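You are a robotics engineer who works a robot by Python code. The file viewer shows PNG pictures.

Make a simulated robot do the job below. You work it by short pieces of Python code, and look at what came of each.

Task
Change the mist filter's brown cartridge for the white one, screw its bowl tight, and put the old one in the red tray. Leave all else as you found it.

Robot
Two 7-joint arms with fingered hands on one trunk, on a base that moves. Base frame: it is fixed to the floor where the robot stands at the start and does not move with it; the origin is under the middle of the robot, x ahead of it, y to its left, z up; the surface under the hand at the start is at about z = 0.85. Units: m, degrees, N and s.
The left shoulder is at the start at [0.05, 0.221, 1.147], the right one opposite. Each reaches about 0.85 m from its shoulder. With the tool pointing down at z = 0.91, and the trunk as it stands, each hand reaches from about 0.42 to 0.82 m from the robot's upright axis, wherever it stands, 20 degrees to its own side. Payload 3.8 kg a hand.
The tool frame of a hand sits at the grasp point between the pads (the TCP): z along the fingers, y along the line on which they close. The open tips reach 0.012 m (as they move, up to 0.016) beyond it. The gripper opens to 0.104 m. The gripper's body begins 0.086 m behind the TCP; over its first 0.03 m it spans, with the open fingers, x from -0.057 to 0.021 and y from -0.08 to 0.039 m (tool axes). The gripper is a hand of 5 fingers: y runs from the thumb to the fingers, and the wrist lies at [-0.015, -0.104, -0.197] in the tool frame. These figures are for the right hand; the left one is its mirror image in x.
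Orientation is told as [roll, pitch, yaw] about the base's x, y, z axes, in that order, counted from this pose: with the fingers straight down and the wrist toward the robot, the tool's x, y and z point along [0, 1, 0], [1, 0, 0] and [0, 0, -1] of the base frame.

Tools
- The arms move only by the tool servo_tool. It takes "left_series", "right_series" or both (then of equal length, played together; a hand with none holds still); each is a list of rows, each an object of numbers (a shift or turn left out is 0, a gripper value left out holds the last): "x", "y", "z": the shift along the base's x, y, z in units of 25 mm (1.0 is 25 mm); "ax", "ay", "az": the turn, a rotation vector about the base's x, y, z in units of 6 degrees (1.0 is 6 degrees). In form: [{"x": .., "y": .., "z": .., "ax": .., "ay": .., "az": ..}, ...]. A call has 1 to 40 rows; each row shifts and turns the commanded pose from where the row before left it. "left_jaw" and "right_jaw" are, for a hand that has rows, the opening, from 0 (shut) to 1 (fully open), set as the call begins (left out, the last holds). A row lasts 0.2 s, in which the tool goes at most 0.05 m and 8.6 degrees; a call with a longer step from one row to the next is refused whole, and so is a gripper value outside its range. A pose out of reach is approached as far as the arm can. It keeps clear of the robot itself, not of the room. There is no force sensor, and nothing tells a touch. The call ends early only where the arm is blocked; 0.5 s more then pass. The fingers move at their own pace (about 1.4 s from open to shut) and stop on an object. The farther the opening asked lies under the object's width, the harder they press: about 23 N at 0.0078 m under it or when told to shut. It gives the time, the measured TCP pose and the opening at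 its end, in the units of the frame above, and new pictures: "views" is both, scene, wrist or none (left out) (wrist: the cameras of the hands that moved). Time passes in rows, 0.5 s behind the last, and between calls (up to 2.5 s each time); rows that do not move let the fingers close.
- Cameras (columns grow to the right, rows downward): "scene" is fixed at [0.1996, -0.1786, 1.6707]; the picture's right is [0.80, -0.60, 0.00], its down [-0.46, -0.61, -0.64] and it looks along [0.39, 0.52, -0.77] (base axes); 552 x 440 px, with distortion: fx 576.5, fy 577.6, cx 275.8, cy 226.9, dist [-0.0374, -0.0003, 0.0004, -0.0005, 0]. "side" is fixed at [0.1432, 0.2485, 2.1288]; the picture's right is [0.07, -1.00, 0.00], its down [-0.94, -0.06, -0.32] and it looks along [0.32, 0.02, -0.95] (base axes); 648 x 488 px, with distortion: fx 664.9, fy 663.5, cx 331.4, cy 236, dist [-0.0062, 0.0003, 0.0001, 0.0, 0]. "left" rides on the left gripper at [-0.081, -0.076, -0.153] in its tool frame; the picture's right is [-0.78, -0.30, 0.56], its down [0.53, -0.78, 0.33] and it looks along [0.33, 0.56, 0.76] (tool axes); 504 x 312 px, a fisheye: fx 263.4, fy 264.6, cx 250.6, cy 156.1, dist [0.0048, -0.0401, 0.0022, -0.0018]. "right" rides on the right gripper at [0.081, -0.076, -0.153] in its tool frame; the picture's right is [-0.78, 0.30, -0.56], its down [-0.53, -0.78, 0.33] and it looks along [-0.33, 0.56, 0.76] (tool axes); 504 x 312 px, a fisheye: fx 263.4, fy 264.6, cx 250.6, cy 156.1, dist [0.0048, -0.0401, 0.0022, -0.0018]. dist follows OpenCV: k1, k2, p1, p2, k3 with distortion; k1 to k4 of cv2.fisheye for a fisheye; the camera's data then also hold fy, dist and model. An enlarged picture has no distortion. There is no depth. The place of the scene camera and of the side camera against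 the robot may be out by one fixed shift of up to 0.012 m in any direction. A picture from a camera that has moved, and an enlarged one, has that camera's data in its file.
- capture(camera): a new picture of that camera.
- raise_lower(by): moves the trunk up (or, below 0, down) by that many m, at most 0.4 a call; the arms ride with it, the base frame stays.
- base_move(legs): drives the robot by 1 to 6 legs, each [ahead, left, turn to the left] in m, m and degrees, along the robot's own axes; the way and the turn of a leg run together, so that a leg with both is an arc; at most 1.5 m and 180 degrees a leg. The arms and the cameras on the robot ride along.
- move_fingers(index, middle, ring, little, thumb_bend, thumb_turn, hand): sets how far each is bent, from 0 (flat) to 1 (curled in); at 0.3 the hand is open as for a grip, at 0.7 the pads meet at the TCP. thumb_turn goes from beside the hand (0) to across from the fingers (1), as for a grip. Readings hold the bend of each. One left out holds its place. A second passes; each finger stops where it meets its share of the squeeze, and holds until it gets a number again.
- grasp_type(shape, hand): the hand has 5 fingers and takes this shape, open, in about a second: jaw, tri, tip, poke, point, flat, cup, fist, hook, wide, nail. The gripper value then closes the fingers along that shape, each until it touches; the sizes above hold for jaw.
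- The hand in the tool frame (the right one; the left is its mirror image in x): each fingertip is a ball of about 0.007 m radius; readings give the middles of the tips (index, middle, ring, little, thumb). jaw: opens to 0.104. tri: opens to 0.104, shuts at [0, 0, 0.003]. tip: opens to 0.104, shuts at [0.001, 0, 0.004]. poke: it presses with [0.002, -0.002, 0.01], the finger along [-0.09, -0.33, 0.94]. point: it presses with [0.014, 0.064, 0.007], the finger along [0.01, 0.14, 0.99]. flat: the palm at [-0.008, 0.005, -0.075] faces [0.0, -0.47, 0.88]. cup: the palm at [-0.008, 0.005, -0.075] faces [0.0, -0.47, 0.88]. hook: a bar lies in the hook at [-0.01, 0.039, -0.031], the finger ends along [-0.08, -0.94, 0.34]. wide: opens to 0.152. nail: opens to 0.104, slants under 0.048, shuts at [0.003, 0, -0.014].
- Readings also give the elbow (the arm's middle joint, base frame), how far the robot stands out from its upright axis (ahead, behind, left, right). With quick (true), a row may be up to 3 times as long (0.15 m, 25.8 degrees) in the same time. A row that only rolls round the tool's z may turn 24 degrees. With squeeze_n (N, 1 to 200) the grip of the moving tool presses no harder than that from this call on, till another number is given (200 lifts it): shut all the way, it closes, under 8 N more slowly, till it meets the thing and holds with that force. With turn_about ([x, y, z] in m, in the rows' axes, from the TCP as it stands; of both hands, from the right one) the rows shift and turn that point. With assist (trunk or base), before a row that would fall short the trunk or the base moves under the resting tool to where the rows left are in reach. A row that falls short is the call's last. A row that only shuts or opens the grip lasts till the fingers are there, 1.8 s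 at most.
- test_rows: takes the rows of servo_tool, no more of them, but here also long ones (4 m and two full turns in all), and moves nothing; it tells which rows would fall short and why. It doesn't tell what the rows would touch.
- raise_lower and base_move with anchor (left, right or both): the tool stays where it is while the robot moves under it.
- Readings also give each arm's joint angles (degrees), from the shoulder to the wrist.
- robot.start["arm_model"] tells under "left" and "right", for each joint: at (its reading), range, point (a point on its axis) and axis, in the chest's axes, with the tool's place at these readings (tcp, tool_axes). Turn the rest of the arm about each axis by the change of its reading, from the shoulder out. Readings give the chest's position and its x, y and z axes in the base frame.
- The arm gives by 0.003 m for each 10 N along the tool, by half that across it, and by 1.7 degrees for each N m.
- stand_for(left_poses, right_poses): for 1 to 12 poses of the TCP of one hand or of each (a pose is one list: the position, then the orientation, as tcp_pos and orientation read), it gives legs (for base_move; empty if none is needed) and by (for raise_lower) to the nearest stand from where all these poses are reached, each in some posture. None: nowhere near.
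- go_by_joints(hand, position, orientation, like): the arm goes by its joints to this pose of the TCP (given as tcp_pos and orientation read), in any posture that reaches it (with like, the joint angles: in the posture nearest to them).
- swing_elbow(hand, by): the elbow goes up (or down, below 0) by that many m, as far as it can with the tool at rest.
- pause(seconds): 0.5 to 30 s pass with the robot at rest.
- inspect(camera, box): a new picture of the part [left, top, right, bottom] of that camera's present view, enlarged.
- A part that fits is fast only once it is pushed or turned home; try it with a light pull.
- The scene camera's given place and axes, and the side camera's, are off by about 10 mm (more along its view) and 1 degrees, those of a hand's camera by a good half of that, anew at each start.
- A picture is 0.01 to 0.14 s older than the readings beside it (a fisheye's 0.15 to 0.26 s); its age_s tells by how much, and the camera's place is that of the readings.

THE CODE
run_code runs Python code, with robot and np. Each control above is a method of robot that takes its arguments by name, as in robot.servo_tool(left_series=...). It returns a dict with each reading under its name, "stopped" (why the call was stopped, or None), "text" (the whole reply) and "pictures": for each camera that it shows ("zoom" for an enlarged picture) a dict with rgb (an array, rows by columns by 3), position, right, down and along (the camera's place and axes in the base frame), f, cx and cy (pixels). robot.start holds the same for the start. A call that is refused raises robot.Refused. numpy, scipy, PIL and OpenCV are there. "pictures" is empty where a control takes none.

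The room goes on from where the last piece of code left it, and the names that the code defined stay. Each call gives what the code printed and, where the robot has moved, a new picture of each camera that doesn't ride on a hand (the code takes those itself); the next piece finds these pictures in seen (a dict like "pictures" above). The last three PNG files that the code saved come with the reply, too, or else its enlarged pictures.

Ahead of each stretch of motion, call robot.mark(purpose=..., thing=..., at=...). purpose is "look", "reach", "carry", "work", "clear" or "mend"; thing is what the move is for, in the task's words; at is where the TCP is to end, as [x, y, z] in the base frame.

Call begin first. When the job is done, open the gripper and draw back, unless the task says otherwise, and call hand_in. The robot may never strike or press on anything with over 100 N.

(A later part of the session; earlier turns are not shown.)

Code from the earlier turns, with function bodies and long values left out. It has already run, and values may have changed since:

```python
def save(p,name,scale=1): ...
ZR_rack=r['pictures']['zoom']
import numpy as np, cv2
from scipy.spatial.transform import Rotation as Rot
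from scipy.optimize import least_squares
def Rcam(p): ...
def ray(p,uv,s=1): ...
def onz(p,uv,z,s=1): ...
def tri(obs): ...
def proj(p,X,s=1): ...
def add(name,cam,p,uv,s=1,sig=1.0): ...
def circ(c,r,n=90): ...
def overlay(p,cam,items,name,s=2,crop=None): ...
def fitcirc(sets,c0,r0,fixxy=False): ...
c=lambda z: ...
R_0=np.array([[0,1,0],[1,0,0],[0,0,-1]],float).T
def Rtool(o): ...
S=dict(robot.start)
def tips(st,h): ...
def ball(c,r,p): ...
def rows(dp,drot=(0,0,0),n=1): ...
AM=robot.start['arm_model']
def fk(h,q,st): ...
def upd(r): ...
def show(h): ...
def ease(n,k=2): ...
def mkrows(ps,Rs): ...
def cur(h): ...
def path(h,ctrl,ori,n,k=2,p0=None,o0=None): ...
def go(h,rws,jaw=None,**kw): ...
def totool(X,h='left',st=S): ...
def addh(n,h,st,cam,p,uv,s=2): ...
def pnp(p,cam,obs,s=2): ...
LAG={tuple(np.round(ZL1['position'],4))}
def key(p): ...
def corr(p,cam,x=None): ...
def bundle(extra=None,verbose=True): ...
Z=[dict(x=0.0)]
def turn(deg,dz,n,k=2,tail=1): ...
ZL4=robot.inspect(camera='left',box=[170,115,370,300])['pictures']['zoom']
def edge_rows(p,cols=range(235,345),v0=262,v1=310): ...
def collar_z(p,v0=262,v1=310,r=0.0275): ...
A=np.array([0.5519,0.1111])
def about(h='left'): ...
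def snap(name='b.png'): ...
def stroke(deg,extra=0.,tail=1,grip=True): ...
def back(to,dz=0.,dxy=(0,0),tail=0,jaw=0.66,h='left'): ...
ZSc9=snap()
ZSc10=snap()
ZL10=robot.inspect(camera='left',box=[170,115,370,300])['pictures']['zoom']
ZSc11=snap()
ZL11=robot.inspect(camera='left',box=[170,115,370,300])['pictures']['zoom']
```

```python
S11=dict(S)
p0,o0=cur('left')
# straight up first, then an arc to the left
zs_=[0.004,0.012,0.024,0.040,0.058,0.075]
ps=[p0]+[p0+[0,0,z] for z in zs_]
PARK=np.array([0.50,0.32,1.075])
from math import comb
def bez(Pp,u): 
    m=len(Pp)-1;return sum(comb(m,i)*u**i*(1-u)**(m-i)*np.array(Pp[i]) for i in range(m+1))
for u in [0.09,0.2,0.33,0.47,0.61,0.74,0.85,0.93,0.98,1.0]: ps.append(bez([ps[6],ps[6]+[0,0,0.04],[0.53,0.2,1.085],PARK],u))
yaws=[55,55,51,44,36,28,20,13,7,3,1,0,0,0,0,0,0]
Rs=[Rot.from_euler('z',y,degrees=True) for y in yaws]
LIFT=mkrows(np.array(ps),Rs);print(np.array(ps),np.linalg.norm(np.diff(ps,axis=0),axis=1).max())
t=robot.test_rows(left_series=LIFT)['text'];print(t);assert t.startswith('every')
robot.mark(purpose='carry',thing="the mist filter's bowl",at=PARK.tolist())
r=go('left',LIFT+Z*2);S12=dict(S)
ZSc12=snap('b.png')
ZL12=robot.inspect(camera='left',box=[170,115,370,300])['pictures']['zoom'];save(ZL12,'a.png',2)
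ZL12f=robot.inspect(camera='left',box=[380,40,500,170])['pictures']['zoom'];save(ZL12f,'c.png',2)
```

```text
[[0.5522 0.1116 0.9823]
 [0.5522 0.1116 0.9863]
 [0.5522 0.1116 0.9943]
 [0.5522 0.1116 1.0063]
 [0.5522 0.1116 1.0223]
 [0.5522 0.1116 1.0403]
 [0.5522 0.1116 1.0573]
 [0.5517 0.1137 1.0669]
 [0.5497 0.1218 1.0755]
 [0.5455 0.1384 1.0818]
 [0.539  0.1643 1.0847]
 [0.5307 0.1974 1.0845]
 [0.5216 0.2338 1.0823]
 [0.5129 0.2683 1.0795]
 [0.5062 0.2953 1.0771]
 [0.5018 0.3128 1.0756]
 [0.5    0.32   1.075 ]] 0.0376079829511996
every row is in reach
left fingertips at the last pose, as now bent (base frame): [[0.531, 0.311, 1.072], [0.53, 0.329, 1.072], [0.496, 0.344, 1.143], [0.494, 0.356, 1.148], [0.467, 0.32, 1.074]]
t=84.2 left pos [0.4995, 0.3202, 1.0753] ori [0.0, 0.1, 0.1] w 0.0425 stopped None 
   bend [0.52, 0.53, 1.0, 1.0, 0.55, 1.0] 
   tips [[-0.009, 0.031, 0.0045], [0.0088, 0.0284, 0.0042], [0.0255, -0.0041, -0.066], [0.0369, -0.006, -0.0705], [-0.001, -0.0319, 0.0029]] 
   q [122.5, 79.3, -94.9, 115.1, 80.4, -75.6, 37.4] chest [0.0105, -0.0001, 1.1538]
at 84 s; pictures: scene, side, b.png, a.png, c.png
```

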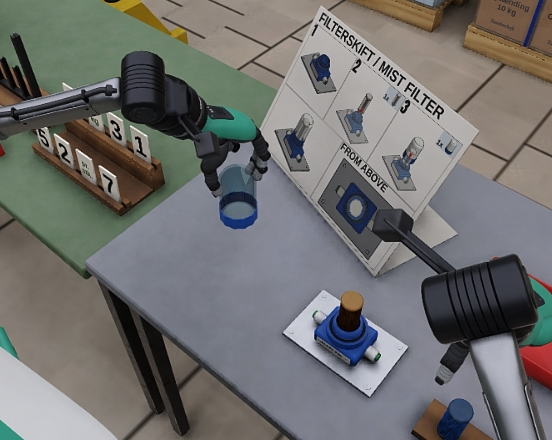

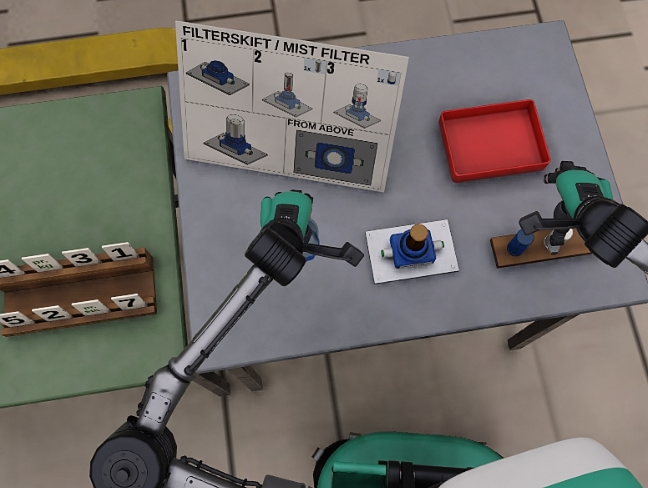

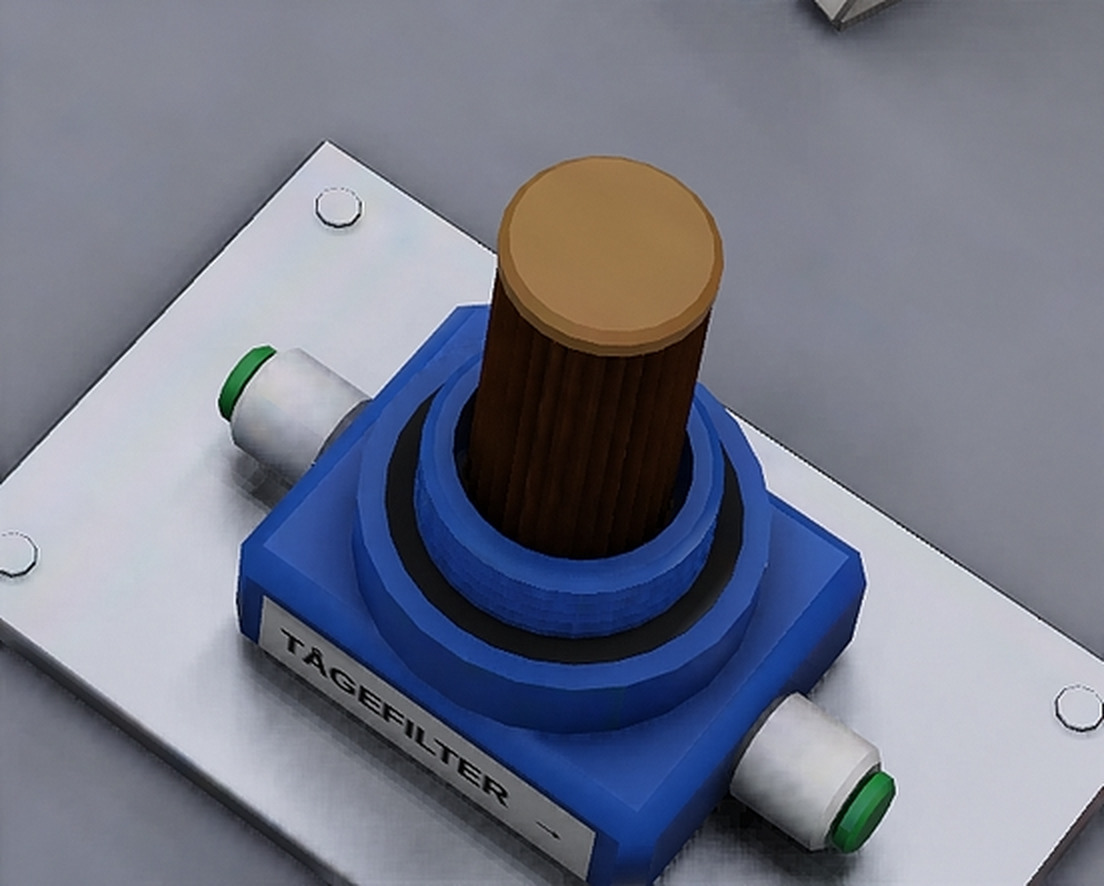

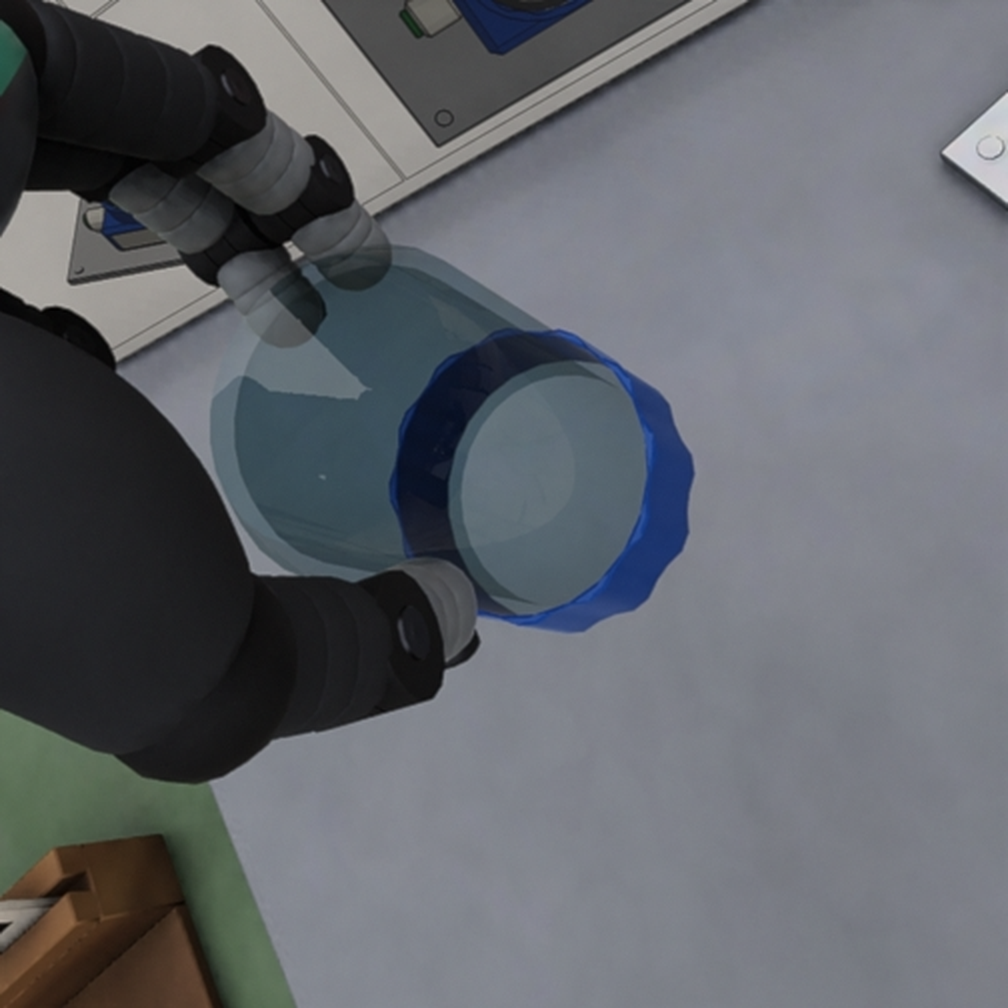

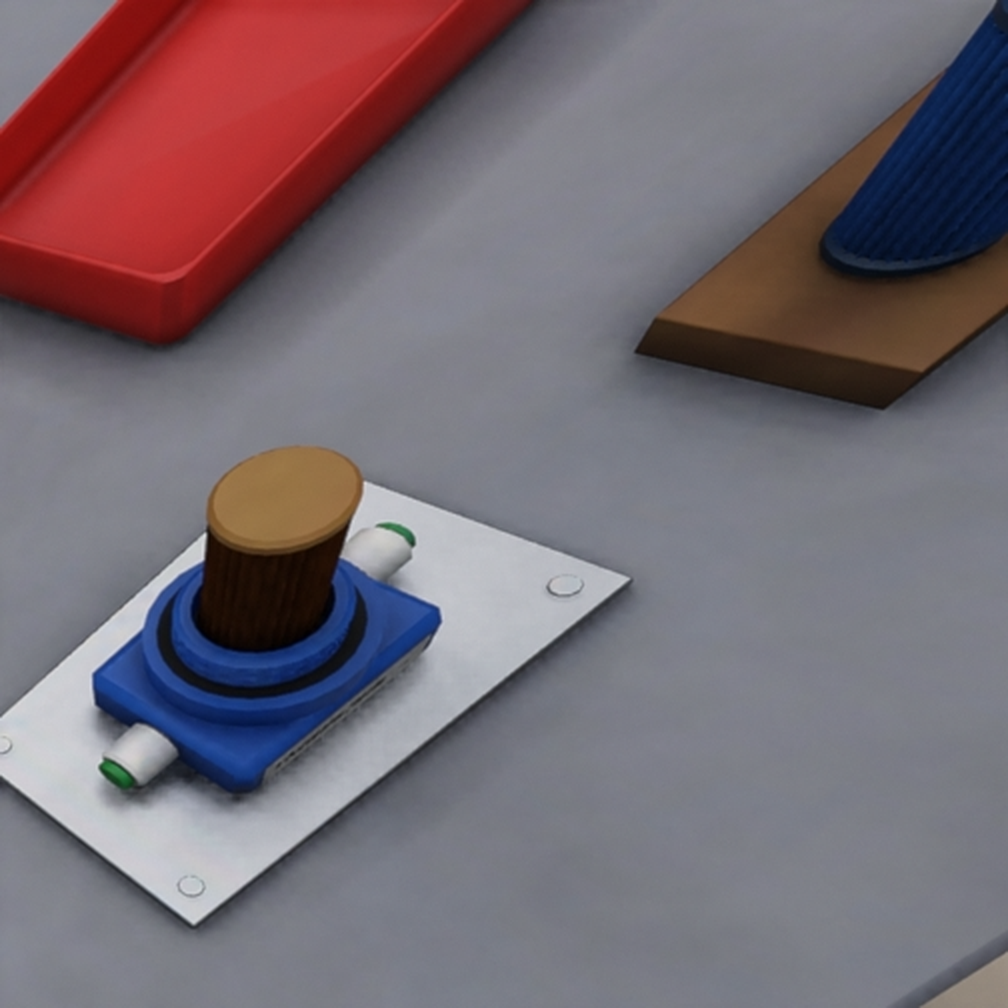

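```python
for k,uv,sg in [('bNR',(565,585),1),('bNL',(191,886),1),('cNR',(632,579),1.5),('cNL',(194,923),1.5),('top',(285,495),2),('rFL',(658,318),1.5),('rNL',(922,372),1.5),('tNL',(177,278),3)]: add(k,'left',ZL12f,uv,2,sg)
add('bFL','left',ZL12,(990,147),2,1);add('cFL','left',ZL12,(942,153),2,1.5)
LAG.add(key(ZL4))
P=bundle(verbose=False);print({k:P[k] for k in ['axis','top','blue','rFL','tNL']})
TC=np.mean([P[k] for k in ['tFL','tFR','tNR','tNL']],0);print('tray',TC)
print('table z',[onz(corr(ZL12f,'left'),(635,352),z,2) for z in (0.855,0.857,0.859)],P['rFL'])
def way(h,poses):
    p,o=cur(h);ps=[p]+[np.array(q[:3],float) for q in poses];Rs=[Rot.from_euler('xyz',o,degrees=True)]+[Rot.from_euler('xyz',q[3:],degrees=True) for q in poses]
    return mkrows(np.array(ps),Rs)
def test(h,poses): return robot.test_rows(**{h+'_series':way(h,poses)})['text'].split('\n')[0]
for y1 in (-20,0,20):
  for (r2,y2,tp) in [(-35,60,(0.79,-0.06)),(-42,60,(0.785,-0.06)),(-42,75,(0.785,-0.08)),(-42,45,(0.785,-0.06))]:
    ps=[[0.54,0.06,1.0,50,0,y1],[0.552,0.111,0.955,50,0,y1],[0.552,0.111,1.02,50,0,y1],[0.68,0.0,1.03,5,0,(y1+y2)/2],[tp[0],tp[1],0.93,r2,0,y2],[tp[0],tp[1],0.882,r2,0,y2]]
    print(y1,r2,y2,test('right',ps))
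```

```text
{'axis': array([0.5518, 0.1108, 0.8629]), 'top': array([0.5518, 0.1109, 0.9746]), 'blue': array([ 0.5675, -0.0911,  0.9465]), 'rFL': array([ 0.5882, -0.0455,  0.8714]), 'tNL': array([0.7083, 0.0295, 0.8945])}
tray [ 0.7998 -0.0484  0.8944]
table z [array([ 0.5882, -0.0464,  0.855 ]), array([ 0.5873, -0.0449,  0.857 ]), array([ 0.5864, -0.0434,  0.859 ])] [ 0.5882 -0.0455  0.8714]
-20 -35 60 right hand would fall short: row 5, 6 (row 5: joint 7 at its end (1 is at the shoulder); short by 0.108 m and 38.0 degrees; another posture of the arm reaches the last pose; with assist the robot looks for a place from which the rows are in reach)
-20 -42 60 right hand would fall short: row 5, 6 (row 5: joint 7 at its end (1 is at the shoulder); short by 0.093 m and 36.0 degrees; another posture of the arm reaches the last pose; with assist the robot looks for a place from which the rows are in reach)
-20 -42 75 right hand would fall short: row 5, 6 (row 5: joint 7 at its end (1 is at the shoulder); short by 0.142 m and 56.0 degrees; another posture of the arm reaches the last pose; with assist the robot looks for a place from which the rows are in reach)
-20 -42 45 right hand would fall short: row 5 (row 5: joint 7 at its end (1 is at the shoulder); short by 0.011 m and 4.0 degrees; another posture of the arm reaches the last pose; with assist the robot looks for a place from which the rows are in reach)
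0 -35 60 right hand would fall short: row 5, 6 (row 5: joint 7 at its end (1 is at the shoulder); short by 0.146 m and 45.0 degrees; another posture of the arm reaches the last pose; with assist the robot looks for a place from which the rows are in reach)
0 -42 60 right hand would fall short: row 5, 6 (row 5: joint 7 at its end (1 is at the shoulder); short by 0.14 m and 49.0 degrees; another posture of the arm reaches the last pose; with assist the robot looks for a place from which the rows are in reach)
0 -42 75 right hand would fall short: row 4, 5, 6 (row 4: joint 7 at its end (1 is at the shoulder); short by 0.014 m and 5.0 degrees; another posture of the arm reaches the last pose; with assist the robot looks for a place from which the rows are in reach)
0 -42 45 right hand would fall short: row 5 (row 5: joint 7 at its end (1 is at the shoulder); short by 0.045 m and 14.0 degrees; another posture of the arm reaches the last pose; with assist the robot looks for a place from which the rows are in reach)
20 -35 60 right hand would fall short: row 4, 5, 6 (row 4: joint 7 at its end (1 is at the shoulder); short by 0.033 m and 10.0 degrees; another posture of the arm reaches the last pose; with assist the robot looks for a place from which the rows are in reach)
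20 -42 60 right hand would fall short: row 4, 5, 6 (row 4: joint 7 at its end (1 is at the shoulder); short by 0.033 m and 10.0 degrees; another posture of the arm reaches the last pose; with assist the robot looks for a place from which the rows are in reach)
20 -42 75 right hand would fall short: row 4, 5, 6 (row 4: joint 7 at its end (1 is at the shoulder); short by 0.06 m and 19.0 degrees; another posture of the arm reaches the last pose; with assist the robot looks for a place from which the rows are in reach)
20 -42 45 right hand would fall short: row 5, 6 (row 5: joint 7 at its end (1 is at the shoulder); short by 0.15 m and 46.0 degrees; another posture of the arm reaches the last pose; with assist the robot looks for a place from which the rows are in reach)
at 84 s; pictures: scene, side
```

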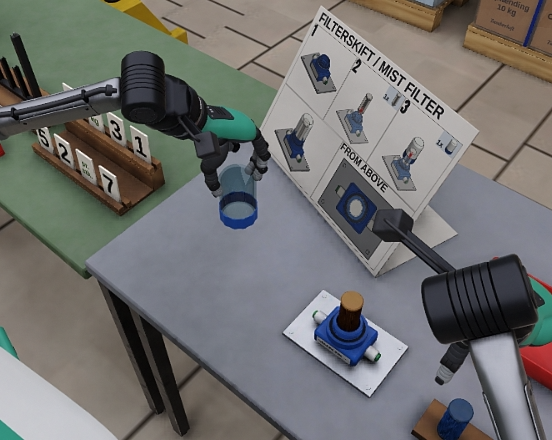

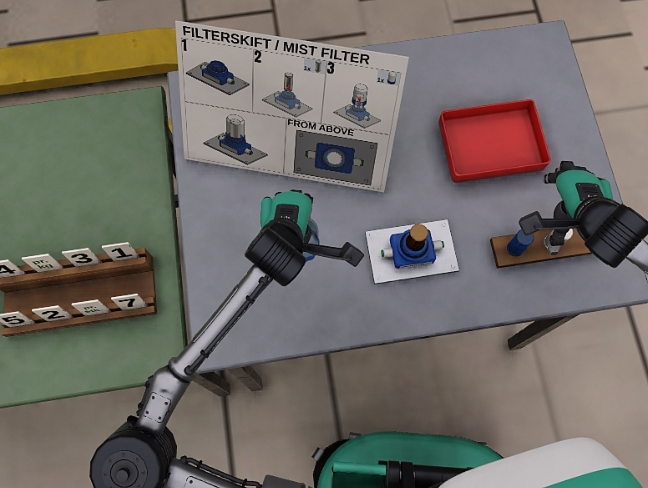

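```python
RNG=np.array(AM['right']['range'])
def ik(h,p,o,q0,st=S,w=0.02):
    Rt=Rtool(o) if len(np.shape(o))==1 else o
    def f(q):
        pts,t,T=fk(h,q,st)
        m=np.maximum(0,np.abs(q-RNG.mean(1))-(RNG[:,1]-RNG[:,0])/2+15)
        return np.r_[(t-p)*1000,np.degrees(Rot.from_matrix(T@Rt.T).as_rotvec())*3,(q-q0)*w,m*0.1]
    s=least_squares(f,np.clip(q0,RNG[:,0]+.1,RNG[:,1]-.1),bounds=(RNG[:,0],RNG[:,1]),max_nfev=40)
    return s.x,np.linalg.norm(s.fun[:6])
q0=np.array(S['right_joint angles'])
from scipy.spatial.transform import Slerp
def follow(h,poses,q,p0,R0,n=5):
    out=[]
    for p,R in poses:
        sl=Slerp([0,1],Rot.concatenate([R0,R]));e=0
        for u in np.linspace(0,1,n+1)[1:]:
            q,e1=ik(h,p0+(p-p0)*u,sl(u).as_matrix()@R_0,q);e=max(e,e1)
        out.append((q.round(0),round(e,1)));p0,R0=p,R
    return out
E=lambda *o:Rot.from_euler('xyz',o,degrees=True)
pr,orr=cur('right')
for r1,y1 in [(50,-30),(50,0),(60,-45),(70,-30),(70,-60)]:
    o=follow('right',[(np.array([0.552,0.111,0.955]),E(r1,0,y1))],q0,pr,E(*orr));print('grasp',r1,y1,o)
for r2,p2,y2 in [(-35,0,30),(-35,-15,13),(-30,-20,13),(-20,-20,13),(-15,-15,0),(0,0,0),(0,-15,0),(-35,-15,30)]:
    o=follow('right',[(np.array([0.785,-0.055,0.885]),E(r2,p2,y2))],q0,pr,E(*orr));print('tray',r2,p2,y2,o,test('right',[[0.785,-0.055,0.885,r2,p2,y2]])[:150])
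```

```text
grasp 50 -30 [(array([  97.,   20., -102.,  106., -156.,   68.,  -26.]), np.float64(0.0))]
grasp 50 0 [(array([  61.,   25.,  -60.,  101., -141.,   50.,  -95.]), np.float64(0.0))]
grasp 60 -45 [(array([ 111.,    7., -119.,  105., -153.,   78.,    8.]), np.float64(0.0))]
grasp 70 -30 [(array([ 134.,  -11., -147.,  109., -164.,   59.,   51.]), np.float64(5.7))]
grasp 70 -60 [(array([ 108.,   -5., -122.,   97., -151.,   93.,   24.]), np.float64(0.0))]
tray -35 0 30 [(array([  95.,  -12., -130.,   17.,  -94.,   37., -172.]), np.float64(9.1))] right hand would fall short: row 1 (row 1: joint 7 at its end (1 is at the shoulder); short by 0.017 m and 2.0 degrees; the last pose is in reach with
tray -35 -15 13 [(array([  86.,  -15.,  -98.,   12., -150.,   45., -140.]), np.float64(4.7))] right hand would fall short: row 1 (row 1: the arm is stretched; short by 0.005 m and 1.0 degrees; the last pose is in reach with the trunk moved by -
tray -30 -20 13 [(array([  89.,   -5., -105.,   30., -150.,   47., -126.]), np.float64(0.0))] every row is in reach
tray -20 -20 13 [(array([  88.,    3.,  -95.,   39., -150.,   43., -128.]), np.float64(0.0))] every row is in reach
tray -15 -15 0 [(array([  87.,  -13.,  -83.,   12., -148.,   45., -136.]), np.float64(2.8))] every row is in reach
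tray 0 0 0 [(array([  90.,   -8.,  -76.,   11., -122.,   45., -154.]), np.float64(20.2))] right hand would fall short: row 1 (row 1: the arm is stretched; short by 0.034 m and 0.0 degrees; the last pose is in reach with the trunk moved by -
tray 0 -15 0 [(array([  84.,    3.,  -76.,   34., -144.,   43., -134.]), np.float64(0.0))] every row is in reach
tray -35 -15 30 [(array([  89.,    4.,  -99.,   41., -150.,   39., -143.]), np.float64(0.0))] every row is in reach
at 84 s; pictures: scene, side
```

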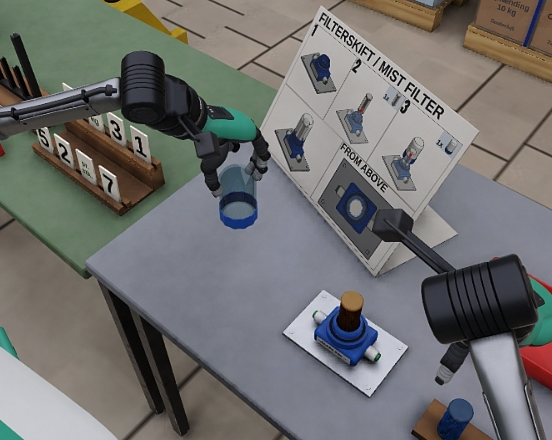

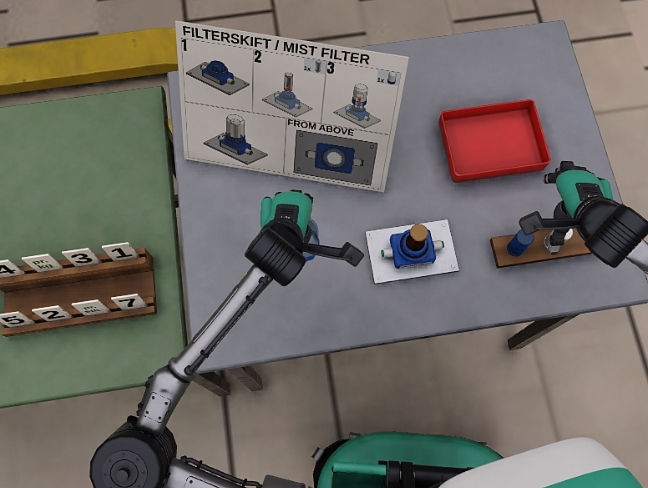

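```python
A=np.array([0.5519,0.1110])
GB=[A[0],A[1]-0.003,0.957]
for tr in ([0.799,-0.045,0.882,-33,-18,25],[0.799,-0.05,0.882,-35,-20,28],[0.797,-0.05,0.882,-35,-22,25]):
    print(tr,test('right',[GB+[50,0,0],[GB[0],GB[1],1.02,50,0,0],[0.68,0.02,1.03,8,-9,12],tr[:2]+[0.93]+tr[3:],tr]))
rw=path('right',[[0.548,0.0,1.10],[0.552,0.075,1.0],GB],[50,0,0],13)
t=robot.test_rows(right_series=rw)['text'];print(t);assert t.startswith('every')
robot.mark(purpose='reach',thing='the brown cartridge',at=GB)
r=robot.grasp_type(shape='tri',hand='right');upd(r)
r=go('right',rw+Z*2,jaw=0.62);S13=dict(S)
ZSc13=snap('b.png')
ZR13=robot.inspect(camera='right',box=[80,100,330,312])['pictures']['zoom'];save(ZR13,'a.png',2)
ZL13=robot.inspect(camera='left',box=[380,40,500,170])['pictures']['zoom'];save(ZL13,'c.png',2)
```

```text
[0.799, -0.045, 0.882, -33, -18, 25] every row is in reach
[0.799, -0.05, 0.882, -35, -20, 28] every row is in reach
[0.797, -0.05, 0.882, -35, -22, 25] every row is in reach
every row is in reach
right fingertips at the last pose, as now bent (base frame): [[0.609, 0.114, 0.961], [0.611, 0.104, 0.947], [0.611, 0.09, 0.937], [0.609, 0.066, 0.937], [0.493, 0.109, 0.957]]
t=88.3 right pos [0.55, 0.1083, 0.9569] ori [49.9, -0.1, 0.0] w 0.064 stopped None 
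   bend [0.45, 0.45, 0.95, 0.96, 0.45, 0.99] 
   tips [[0.0092, 0.0394, 0.0036], [-0.0082, 0.0384, 0.0039], [-0.0244, -0.0068, -0.0539], [-0.0362, -0.0076, -0.0612], [-0.0008, -0.0394, 0.0034]] 
   q [62.3, 26.0, -61.2, 101.9, -140.3, 49.7, -93.9] chest [0.011, -0.0002, 1.1528]
at 88 s; pictures: scene, side, b.png, a.png, c.png
```

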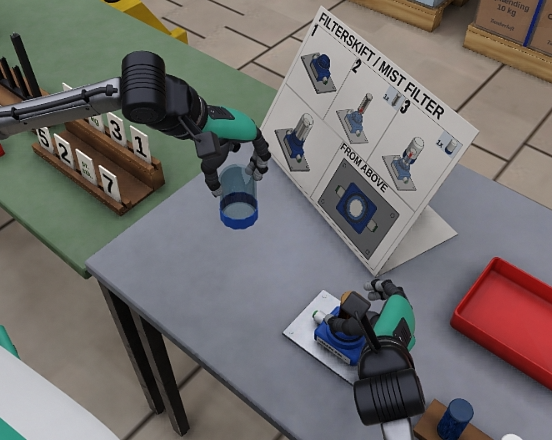

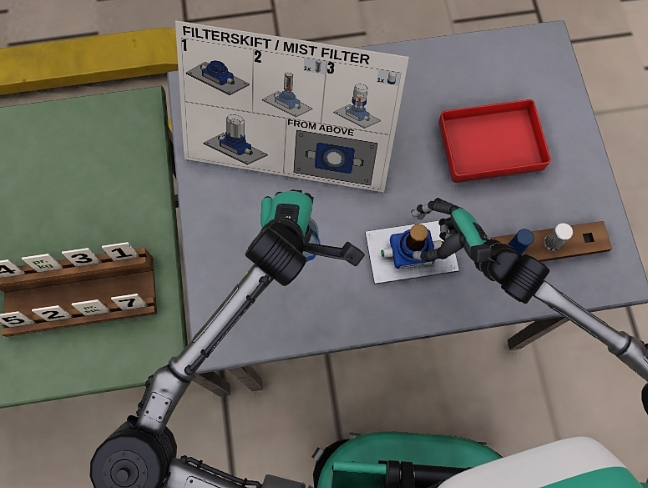

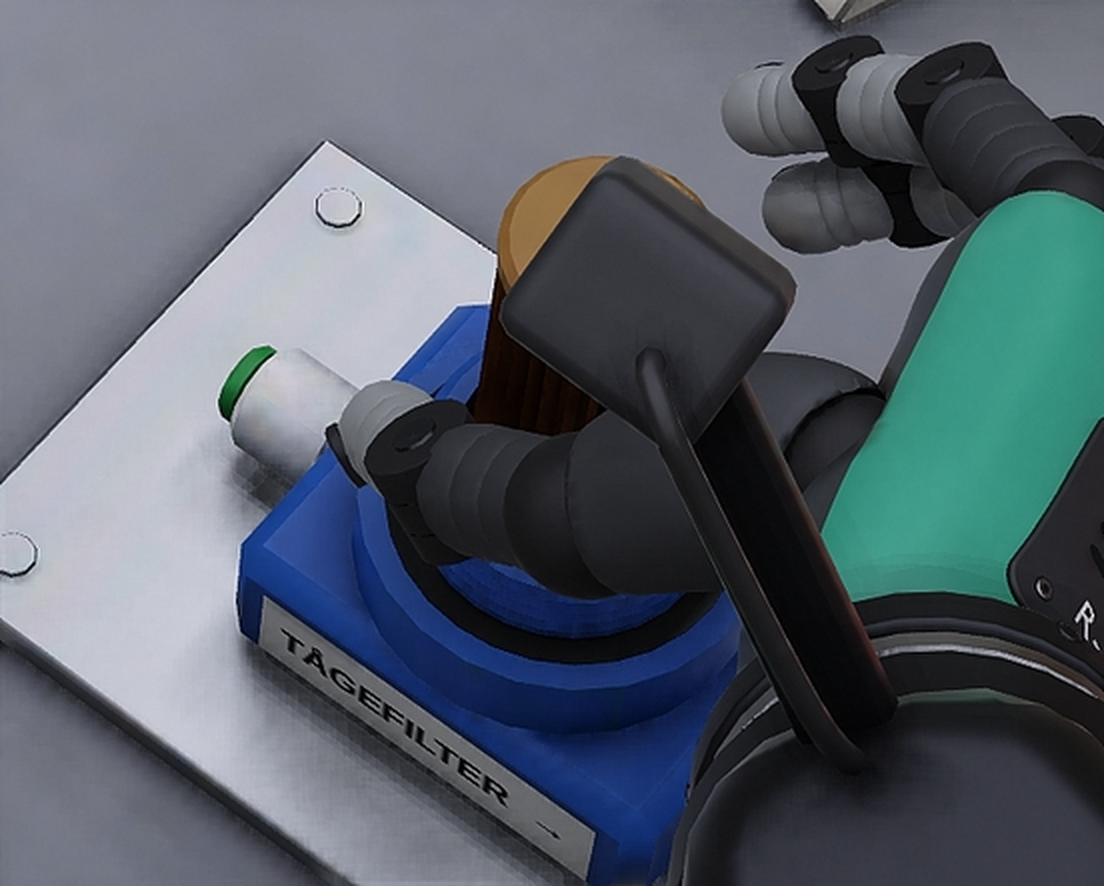

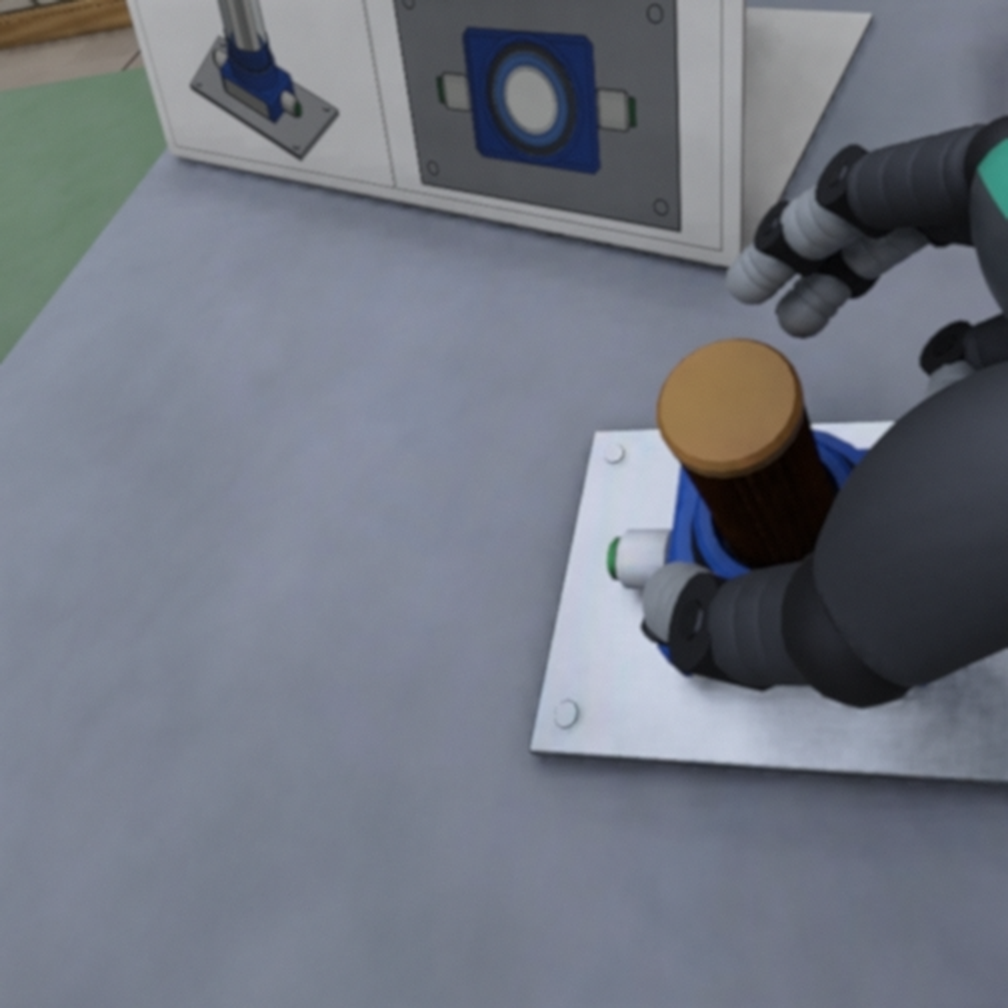

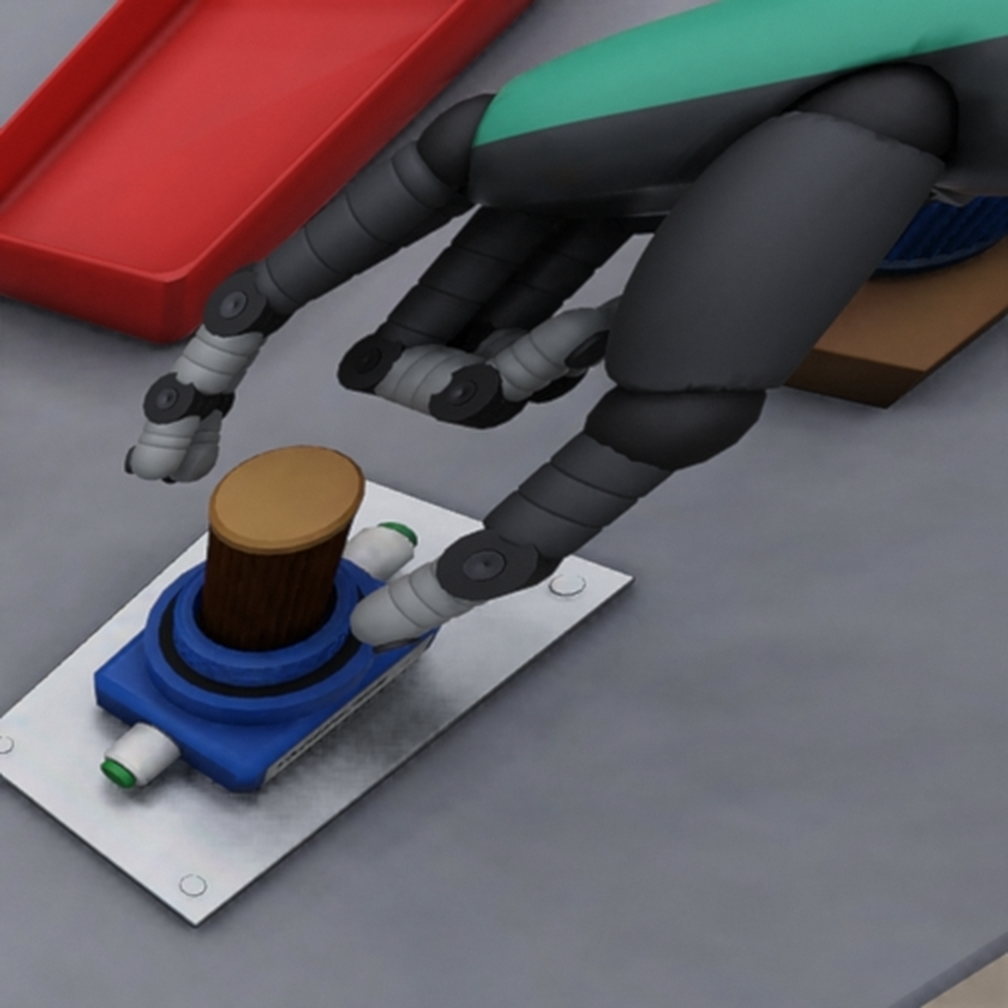

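```python
for k,uv,sg in [('bFL',(614,453),1),('bNL',(567,713),1),('cFL',(595,431),1.5),('cNL',(531,750),1.5),('top',(729,399),2)]: add(k,'right',ZR13,uv,2,sg)
ZS13=robot.inspect(camera='side',box=[505,195,615,280])['pictures']['zoom'];save(ZS13,'a.png',2)
ZS13b=robot.inspect(camera='side',box=[385,180,495,290])['pictures']['zoom']
P=bundle()
overlay(ZS13b,'side',[(ball(t,0.007,ZS13b),'red') for t in tips(S,'right')],'b.png',2)
overlay(ZL13,'left',[(ball(t,0.007,ZL13),'red') for t in tips(S,'right')],'c.png',2)
```

```text
scene [0.2703 0.2065 0.2286] [-3.6151 11.8187 -5.5588] -0.0001
side [-0.0014  0.2828 -0.1807] [-0.2396  3.2749 11.8262] 0.0025
left [-0.1378  0.4291  0.5297] [4.0444 2.2509 3.2587] 0.0007
right [-0.3486  0.3178 -0.2504] [-3.8793 -1.1413  4.895 ] 0.001
 pic [0.3809 0.2636 1.2925] [ 0.0197 -0.0646 -0.0195] [-0.1229 -0.0263  0.0143]
 pic [0.4247 0.2385 1.228 ] [-0.0148  0.0357 -0.0149] [ 0.0931  0.0083 -0.0212]
 pic [0.4653 0.0003 1.281 ] [ 0.0263  0.0314 -0.0655] [ 0.107  -0.0598  0.006 ]
 pic [0.4654 0.0001 1.2808] [-0.0092  0.0244  0.0201] [ 0.0742 -0.0276  0.0659]
 pic [0.4654 0.0002 1.281 ] [0.0131 0.0026 0.0056] [-0.005  -0.0431  0.0087]
 pic [0.4755 0.0449 1.1167] [-0.055  -0.0357  0.022 ] [-0.215   0.1191 -0.0317]
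 pic [0.5472 0.0009 1.1198] [0.5753 0.8118 1.5286] [-0.9759  2.4275 -1.3791]
 pic [0.5572 0.2222 1.1174] [-0.0025  0.1402 -0.0032] [ 0.2049  0.0035 -0.0364]
 pic [0.5584 0.2229 1.1872] [-0.5116 -0.1784 -1.1019] [-0.4525 -3.33   -0.8268]
 pic [0.56   0.2219 1.1171] [-0.0124 -0.0836  0.0734] [-0.1282  0.041   0.0857]
bFL [0.5782 0.1926 0.8566] [0.6 0.5 1.9] [0.3, 0.5, 0.6, 0.3, 0.6, 0.4, 0.3, 0.4, 0.5]
bFR [0.6112 0.0481 0.8566] [0.9 0.8 1.9] [0.1, 0.2, 0.6, 0.5, 0.1]
bNL [0.4922 0.1729 0.8565] [0.5 0.5 1.9] [0.3, 0.2, 0.5, 0.5, 0.4, 0.4, 0.1, 0.5, 0.5]
bNR [0.5252 0.0284 0.8565] [0.7 0.8 1.9] [0.1, 0.5, 0.4, 0.7, 0.6, 0.1, 0.2]
blue [ 0.5666 -0.0916  0.9402] [1.1 1.2 2.1] [0.3, 0.2, 0.2]
cFL [0.5856 0.2048 0.8552] [0.7 0.6 2. ] [0.1, 0.5, 0.2, 1.2, 0.4, 0.1, 0.3, 0.5]
cFR [0.6233 0.0405 0.8552] [1.  0.9 2. ] [0.3, 0.2, 0.2, 0.3]
cNL [0.48   0.1805 0.8552] [0.5 0.5 1.9] [0.2, 0.5, 0.5, 0.3, 0.3, 0.4, 0.2, 0.7, 0.2]
cNR [0.5177 0.0164 0.8552] [0.8 0.9 2. ] [0.3, 0.3, 0.5, 0.2, 0.5, 0.3]
rFL [ 0.5876 -0.046   0.865 ] [1.  1.1 2. ] [0.3, 0.4, 0.8, 0.3, 1.2, 0.7]
rNL [ 0.5288 -0.0592  0.8651] [0.9 1.1 2. ] [0.6, 0.1, 0.3, 0.5, 0.3, 0.2, 1.3, 0.4]
tFL [0.8473 0.0603 0.8878] [3.1 1.6 3.4] [1.1, 0.6, 0.8]
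tFR [ 0.8905 -0.1288  0.8878] [3.8 2.3 3.4] [0.3, 0.2]
tNL [0.7082 0.0285 0.8879] [2.2 1.3 3.3] [0.4, 0.1, 0.3, 0.4]
tNR [ 0.7529 -0.1598  0.8879] [2.8 2.3 3.5] [0.3, 0.2]
top [0.5517 0.1106 0.9683] [0.6 0.5 1.5] [0.3, 1.0, 0.9, 0.7, 0.5, 0.6, 0.3, 0.1, 0.4, 1.0]
hand res [0.3, 0.2, 0.1, 0.2, 0.2, 0.1, 0.2, 0.3, 0.3, 0.2, 0.1, 0.2, 0.2, 0.2, 0.3, 0.2, 0.2, 0.0, 0.2, 0.3, 0.2, 0.2, 0.4, 0.2, 0.2, 0.4] axis [0.5517 0.1105 0.8565]
at 88 s; pictures: a.png, b.png, c.png
```

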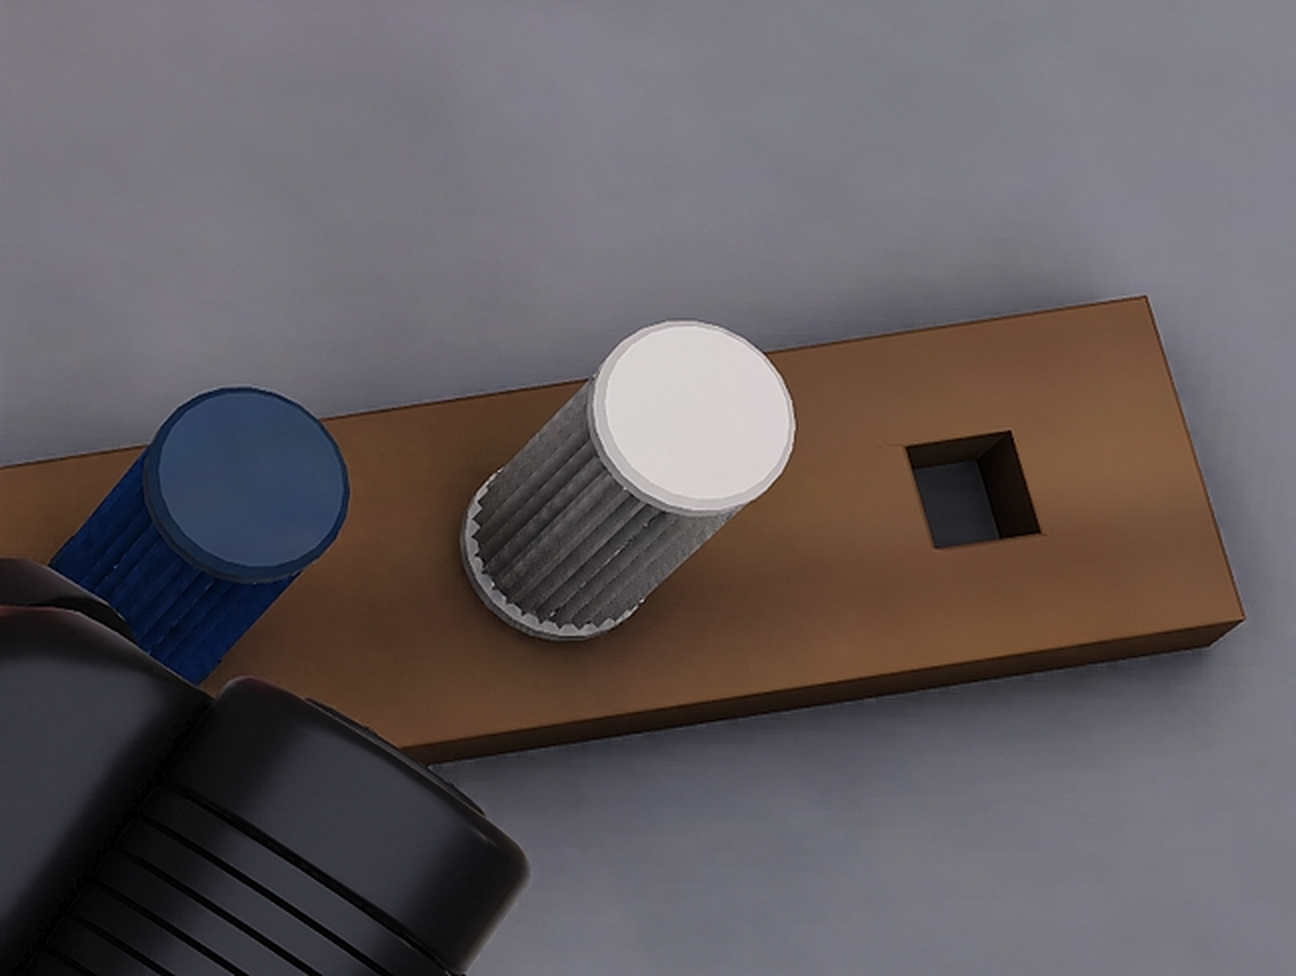

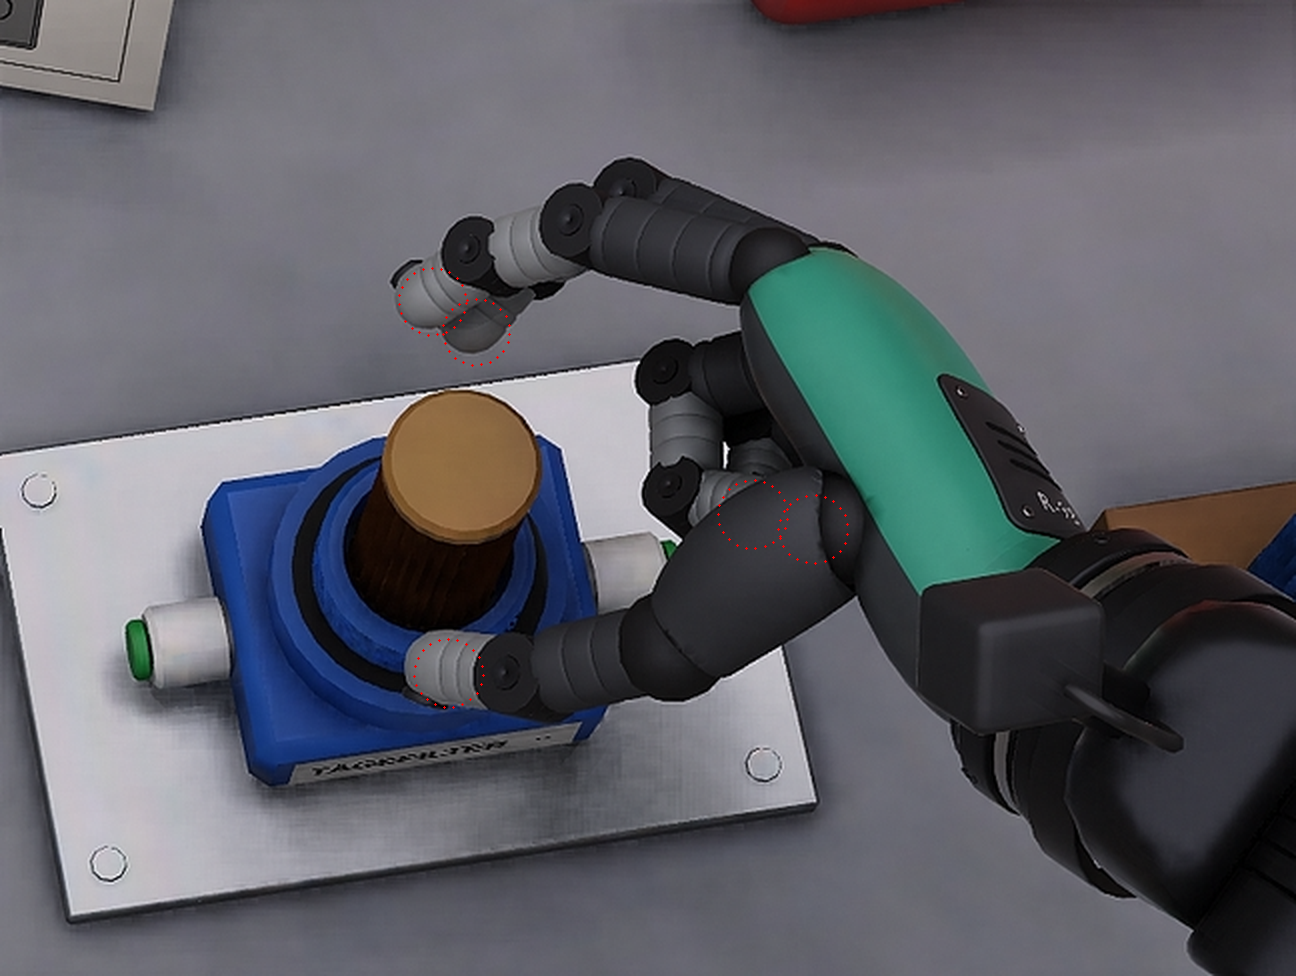

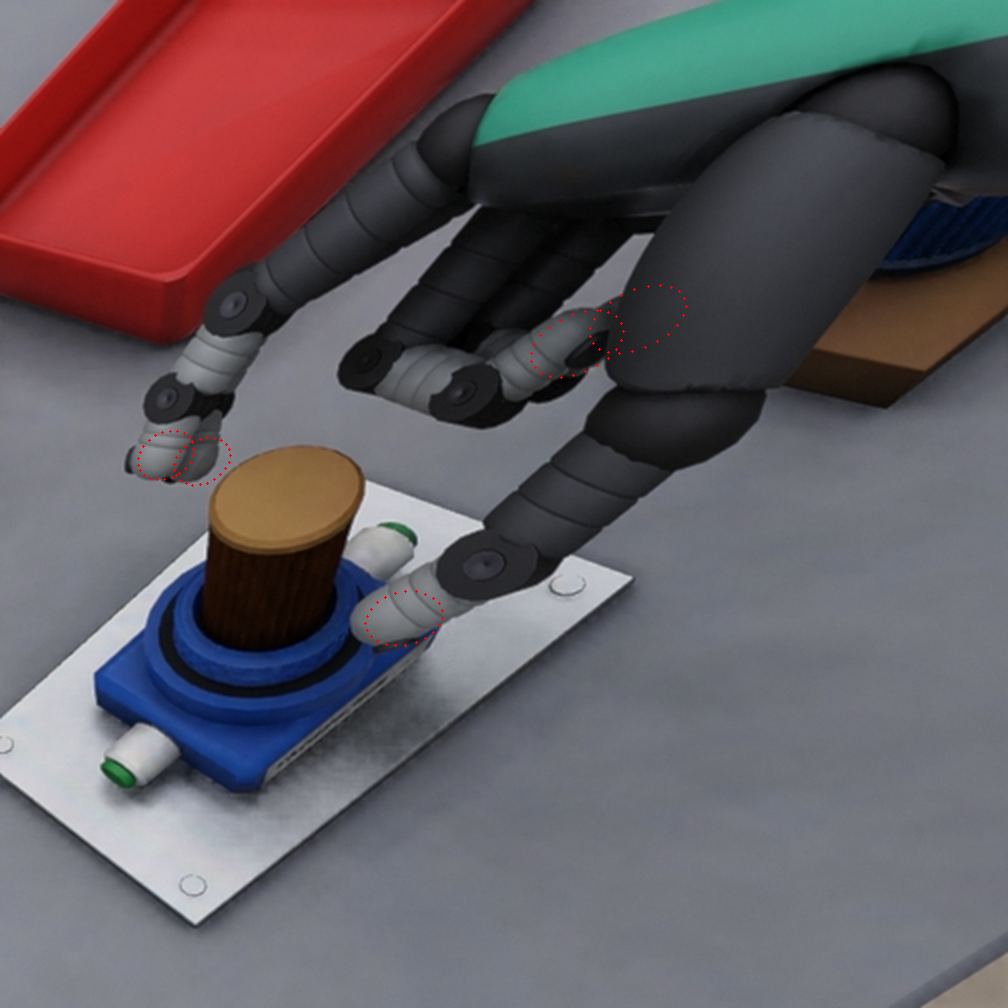

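```python
add('white','side',ZS13,(699,411),2,1.5);add('white','right',ZR_rack,(715,459),2,1.5);add('blue','side',ZS13,(253,477),2,1.5)
add('rFR','side',ZS13,(1146,296),2);add('rFR','right',ZR_rack,(914,466),2)
P=bundle(verbose=False);print({k:P[k] for k in ['axis','top','blue','white','rFL','rFR','tNL']})
r=go('right',rows([0.0013,0,-0.006],n=2),jaw=0.45)
r=go('right',Z,jaw=0.0);S14=dict(S)
ZL14=robot.inspect(camera='left',box=[390,70,480,160])['pictures']['zoom'];save(ZL14,'a.png',2)
robot.mark(purpose='work',thing='the brown cartridge',at=[0.5517,0.108,1.0])
r=go('right',[dict(z=v/25) for v in (2,3,4,5,6,8,10,8,4)]+Z);S15=dict(S)
ZL15=robot.inspect(camera='left',box=[390,50,490,160])['pictures']['zoom'];save(ZL15,'b.png',2)
ZSc15=snap('c.png')
```

```text
{'axis': array([0.5517, 0.1105, 0.8565]), 'top': array([0.5517, 0.1106, 0.9683]), 'blue': array([ 0.5667, -0.0916,  0.9401]), 'white': array([ 0.5852, -0.1665,  0.9351]), 'rFL': array([ 0.5876, -0.0461,  0.865 ]), 'rFR': array([ 0.6395, -0.2712,  0.8634]), 'tNL': array([0.708 , 0.0286, 0.8883])}
t=89.2 right pos [0.5522, 0.1093, 0.9506] ori [49.8, -0.1, 0.1] w 0.0467 stopped None 
   bend [0.52, 0.52, 0.95, 0.96, 0.51, 1.0] 
   tips [[0.0095, 0.029, 0.0044], [-0.009, 0.0297, 0.004], [-0.0252, -0.0069, -0.0564], [-0.0362, -0.0076, -0.0612], [0.0005, -0.0298, 0.0032]] 
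   q [61.9, 26.0, -61.5, 101.3, -140.5, 48.9, -94.2] chest [0.0109, -0.0003, 1.1528]
t=90.5 right pos [0.5521, 0.1094, 0.9508] ori [49.8, -0.1, 0.1] w 0.0287 stopped None 
   bend [0.61, 0.61, 0.96, 0.97, 0.58, 1.0] 
   tips [[0.0095, 0.0191, 0.004], [-0.0091, 0.019, 0.0036], [-0.0251, -0.0068, -0.057], [-0.0358, -0.0075, -0.0627], [0.0003, -0.0217, 0.003]] 
   q [61.9, 26.0, -61.5, 101.3, -140.5, 49.0, -94.2] chest [0.0109, -0.0002, 1.1528]
t=92.6 right pos [0.5539, 0.1077, 1.0009] ori [49.8, 0.0, 0.1] w 0.0237 stopped None 
   bend [0.61, 0.61, 1.0, 1.0, 0.58, 1.0] 
   tips [[0.0095, 0.0191, 0.004], [-0.0104, 0.0186, 0.0035], [-0.025, -0.0054, -0.0647], [-0.0371, -0.0057, -0.0717], [0.0003, -0.0217, 0.003]] 
   q [66.8, 25.8, -59.4, 103.1, -136.2, 54.3, -93.9] chest [0.011, -0.0002, 1.1528]
at 93 s; pictures: scene, side, a.png, b.png, c.png
```

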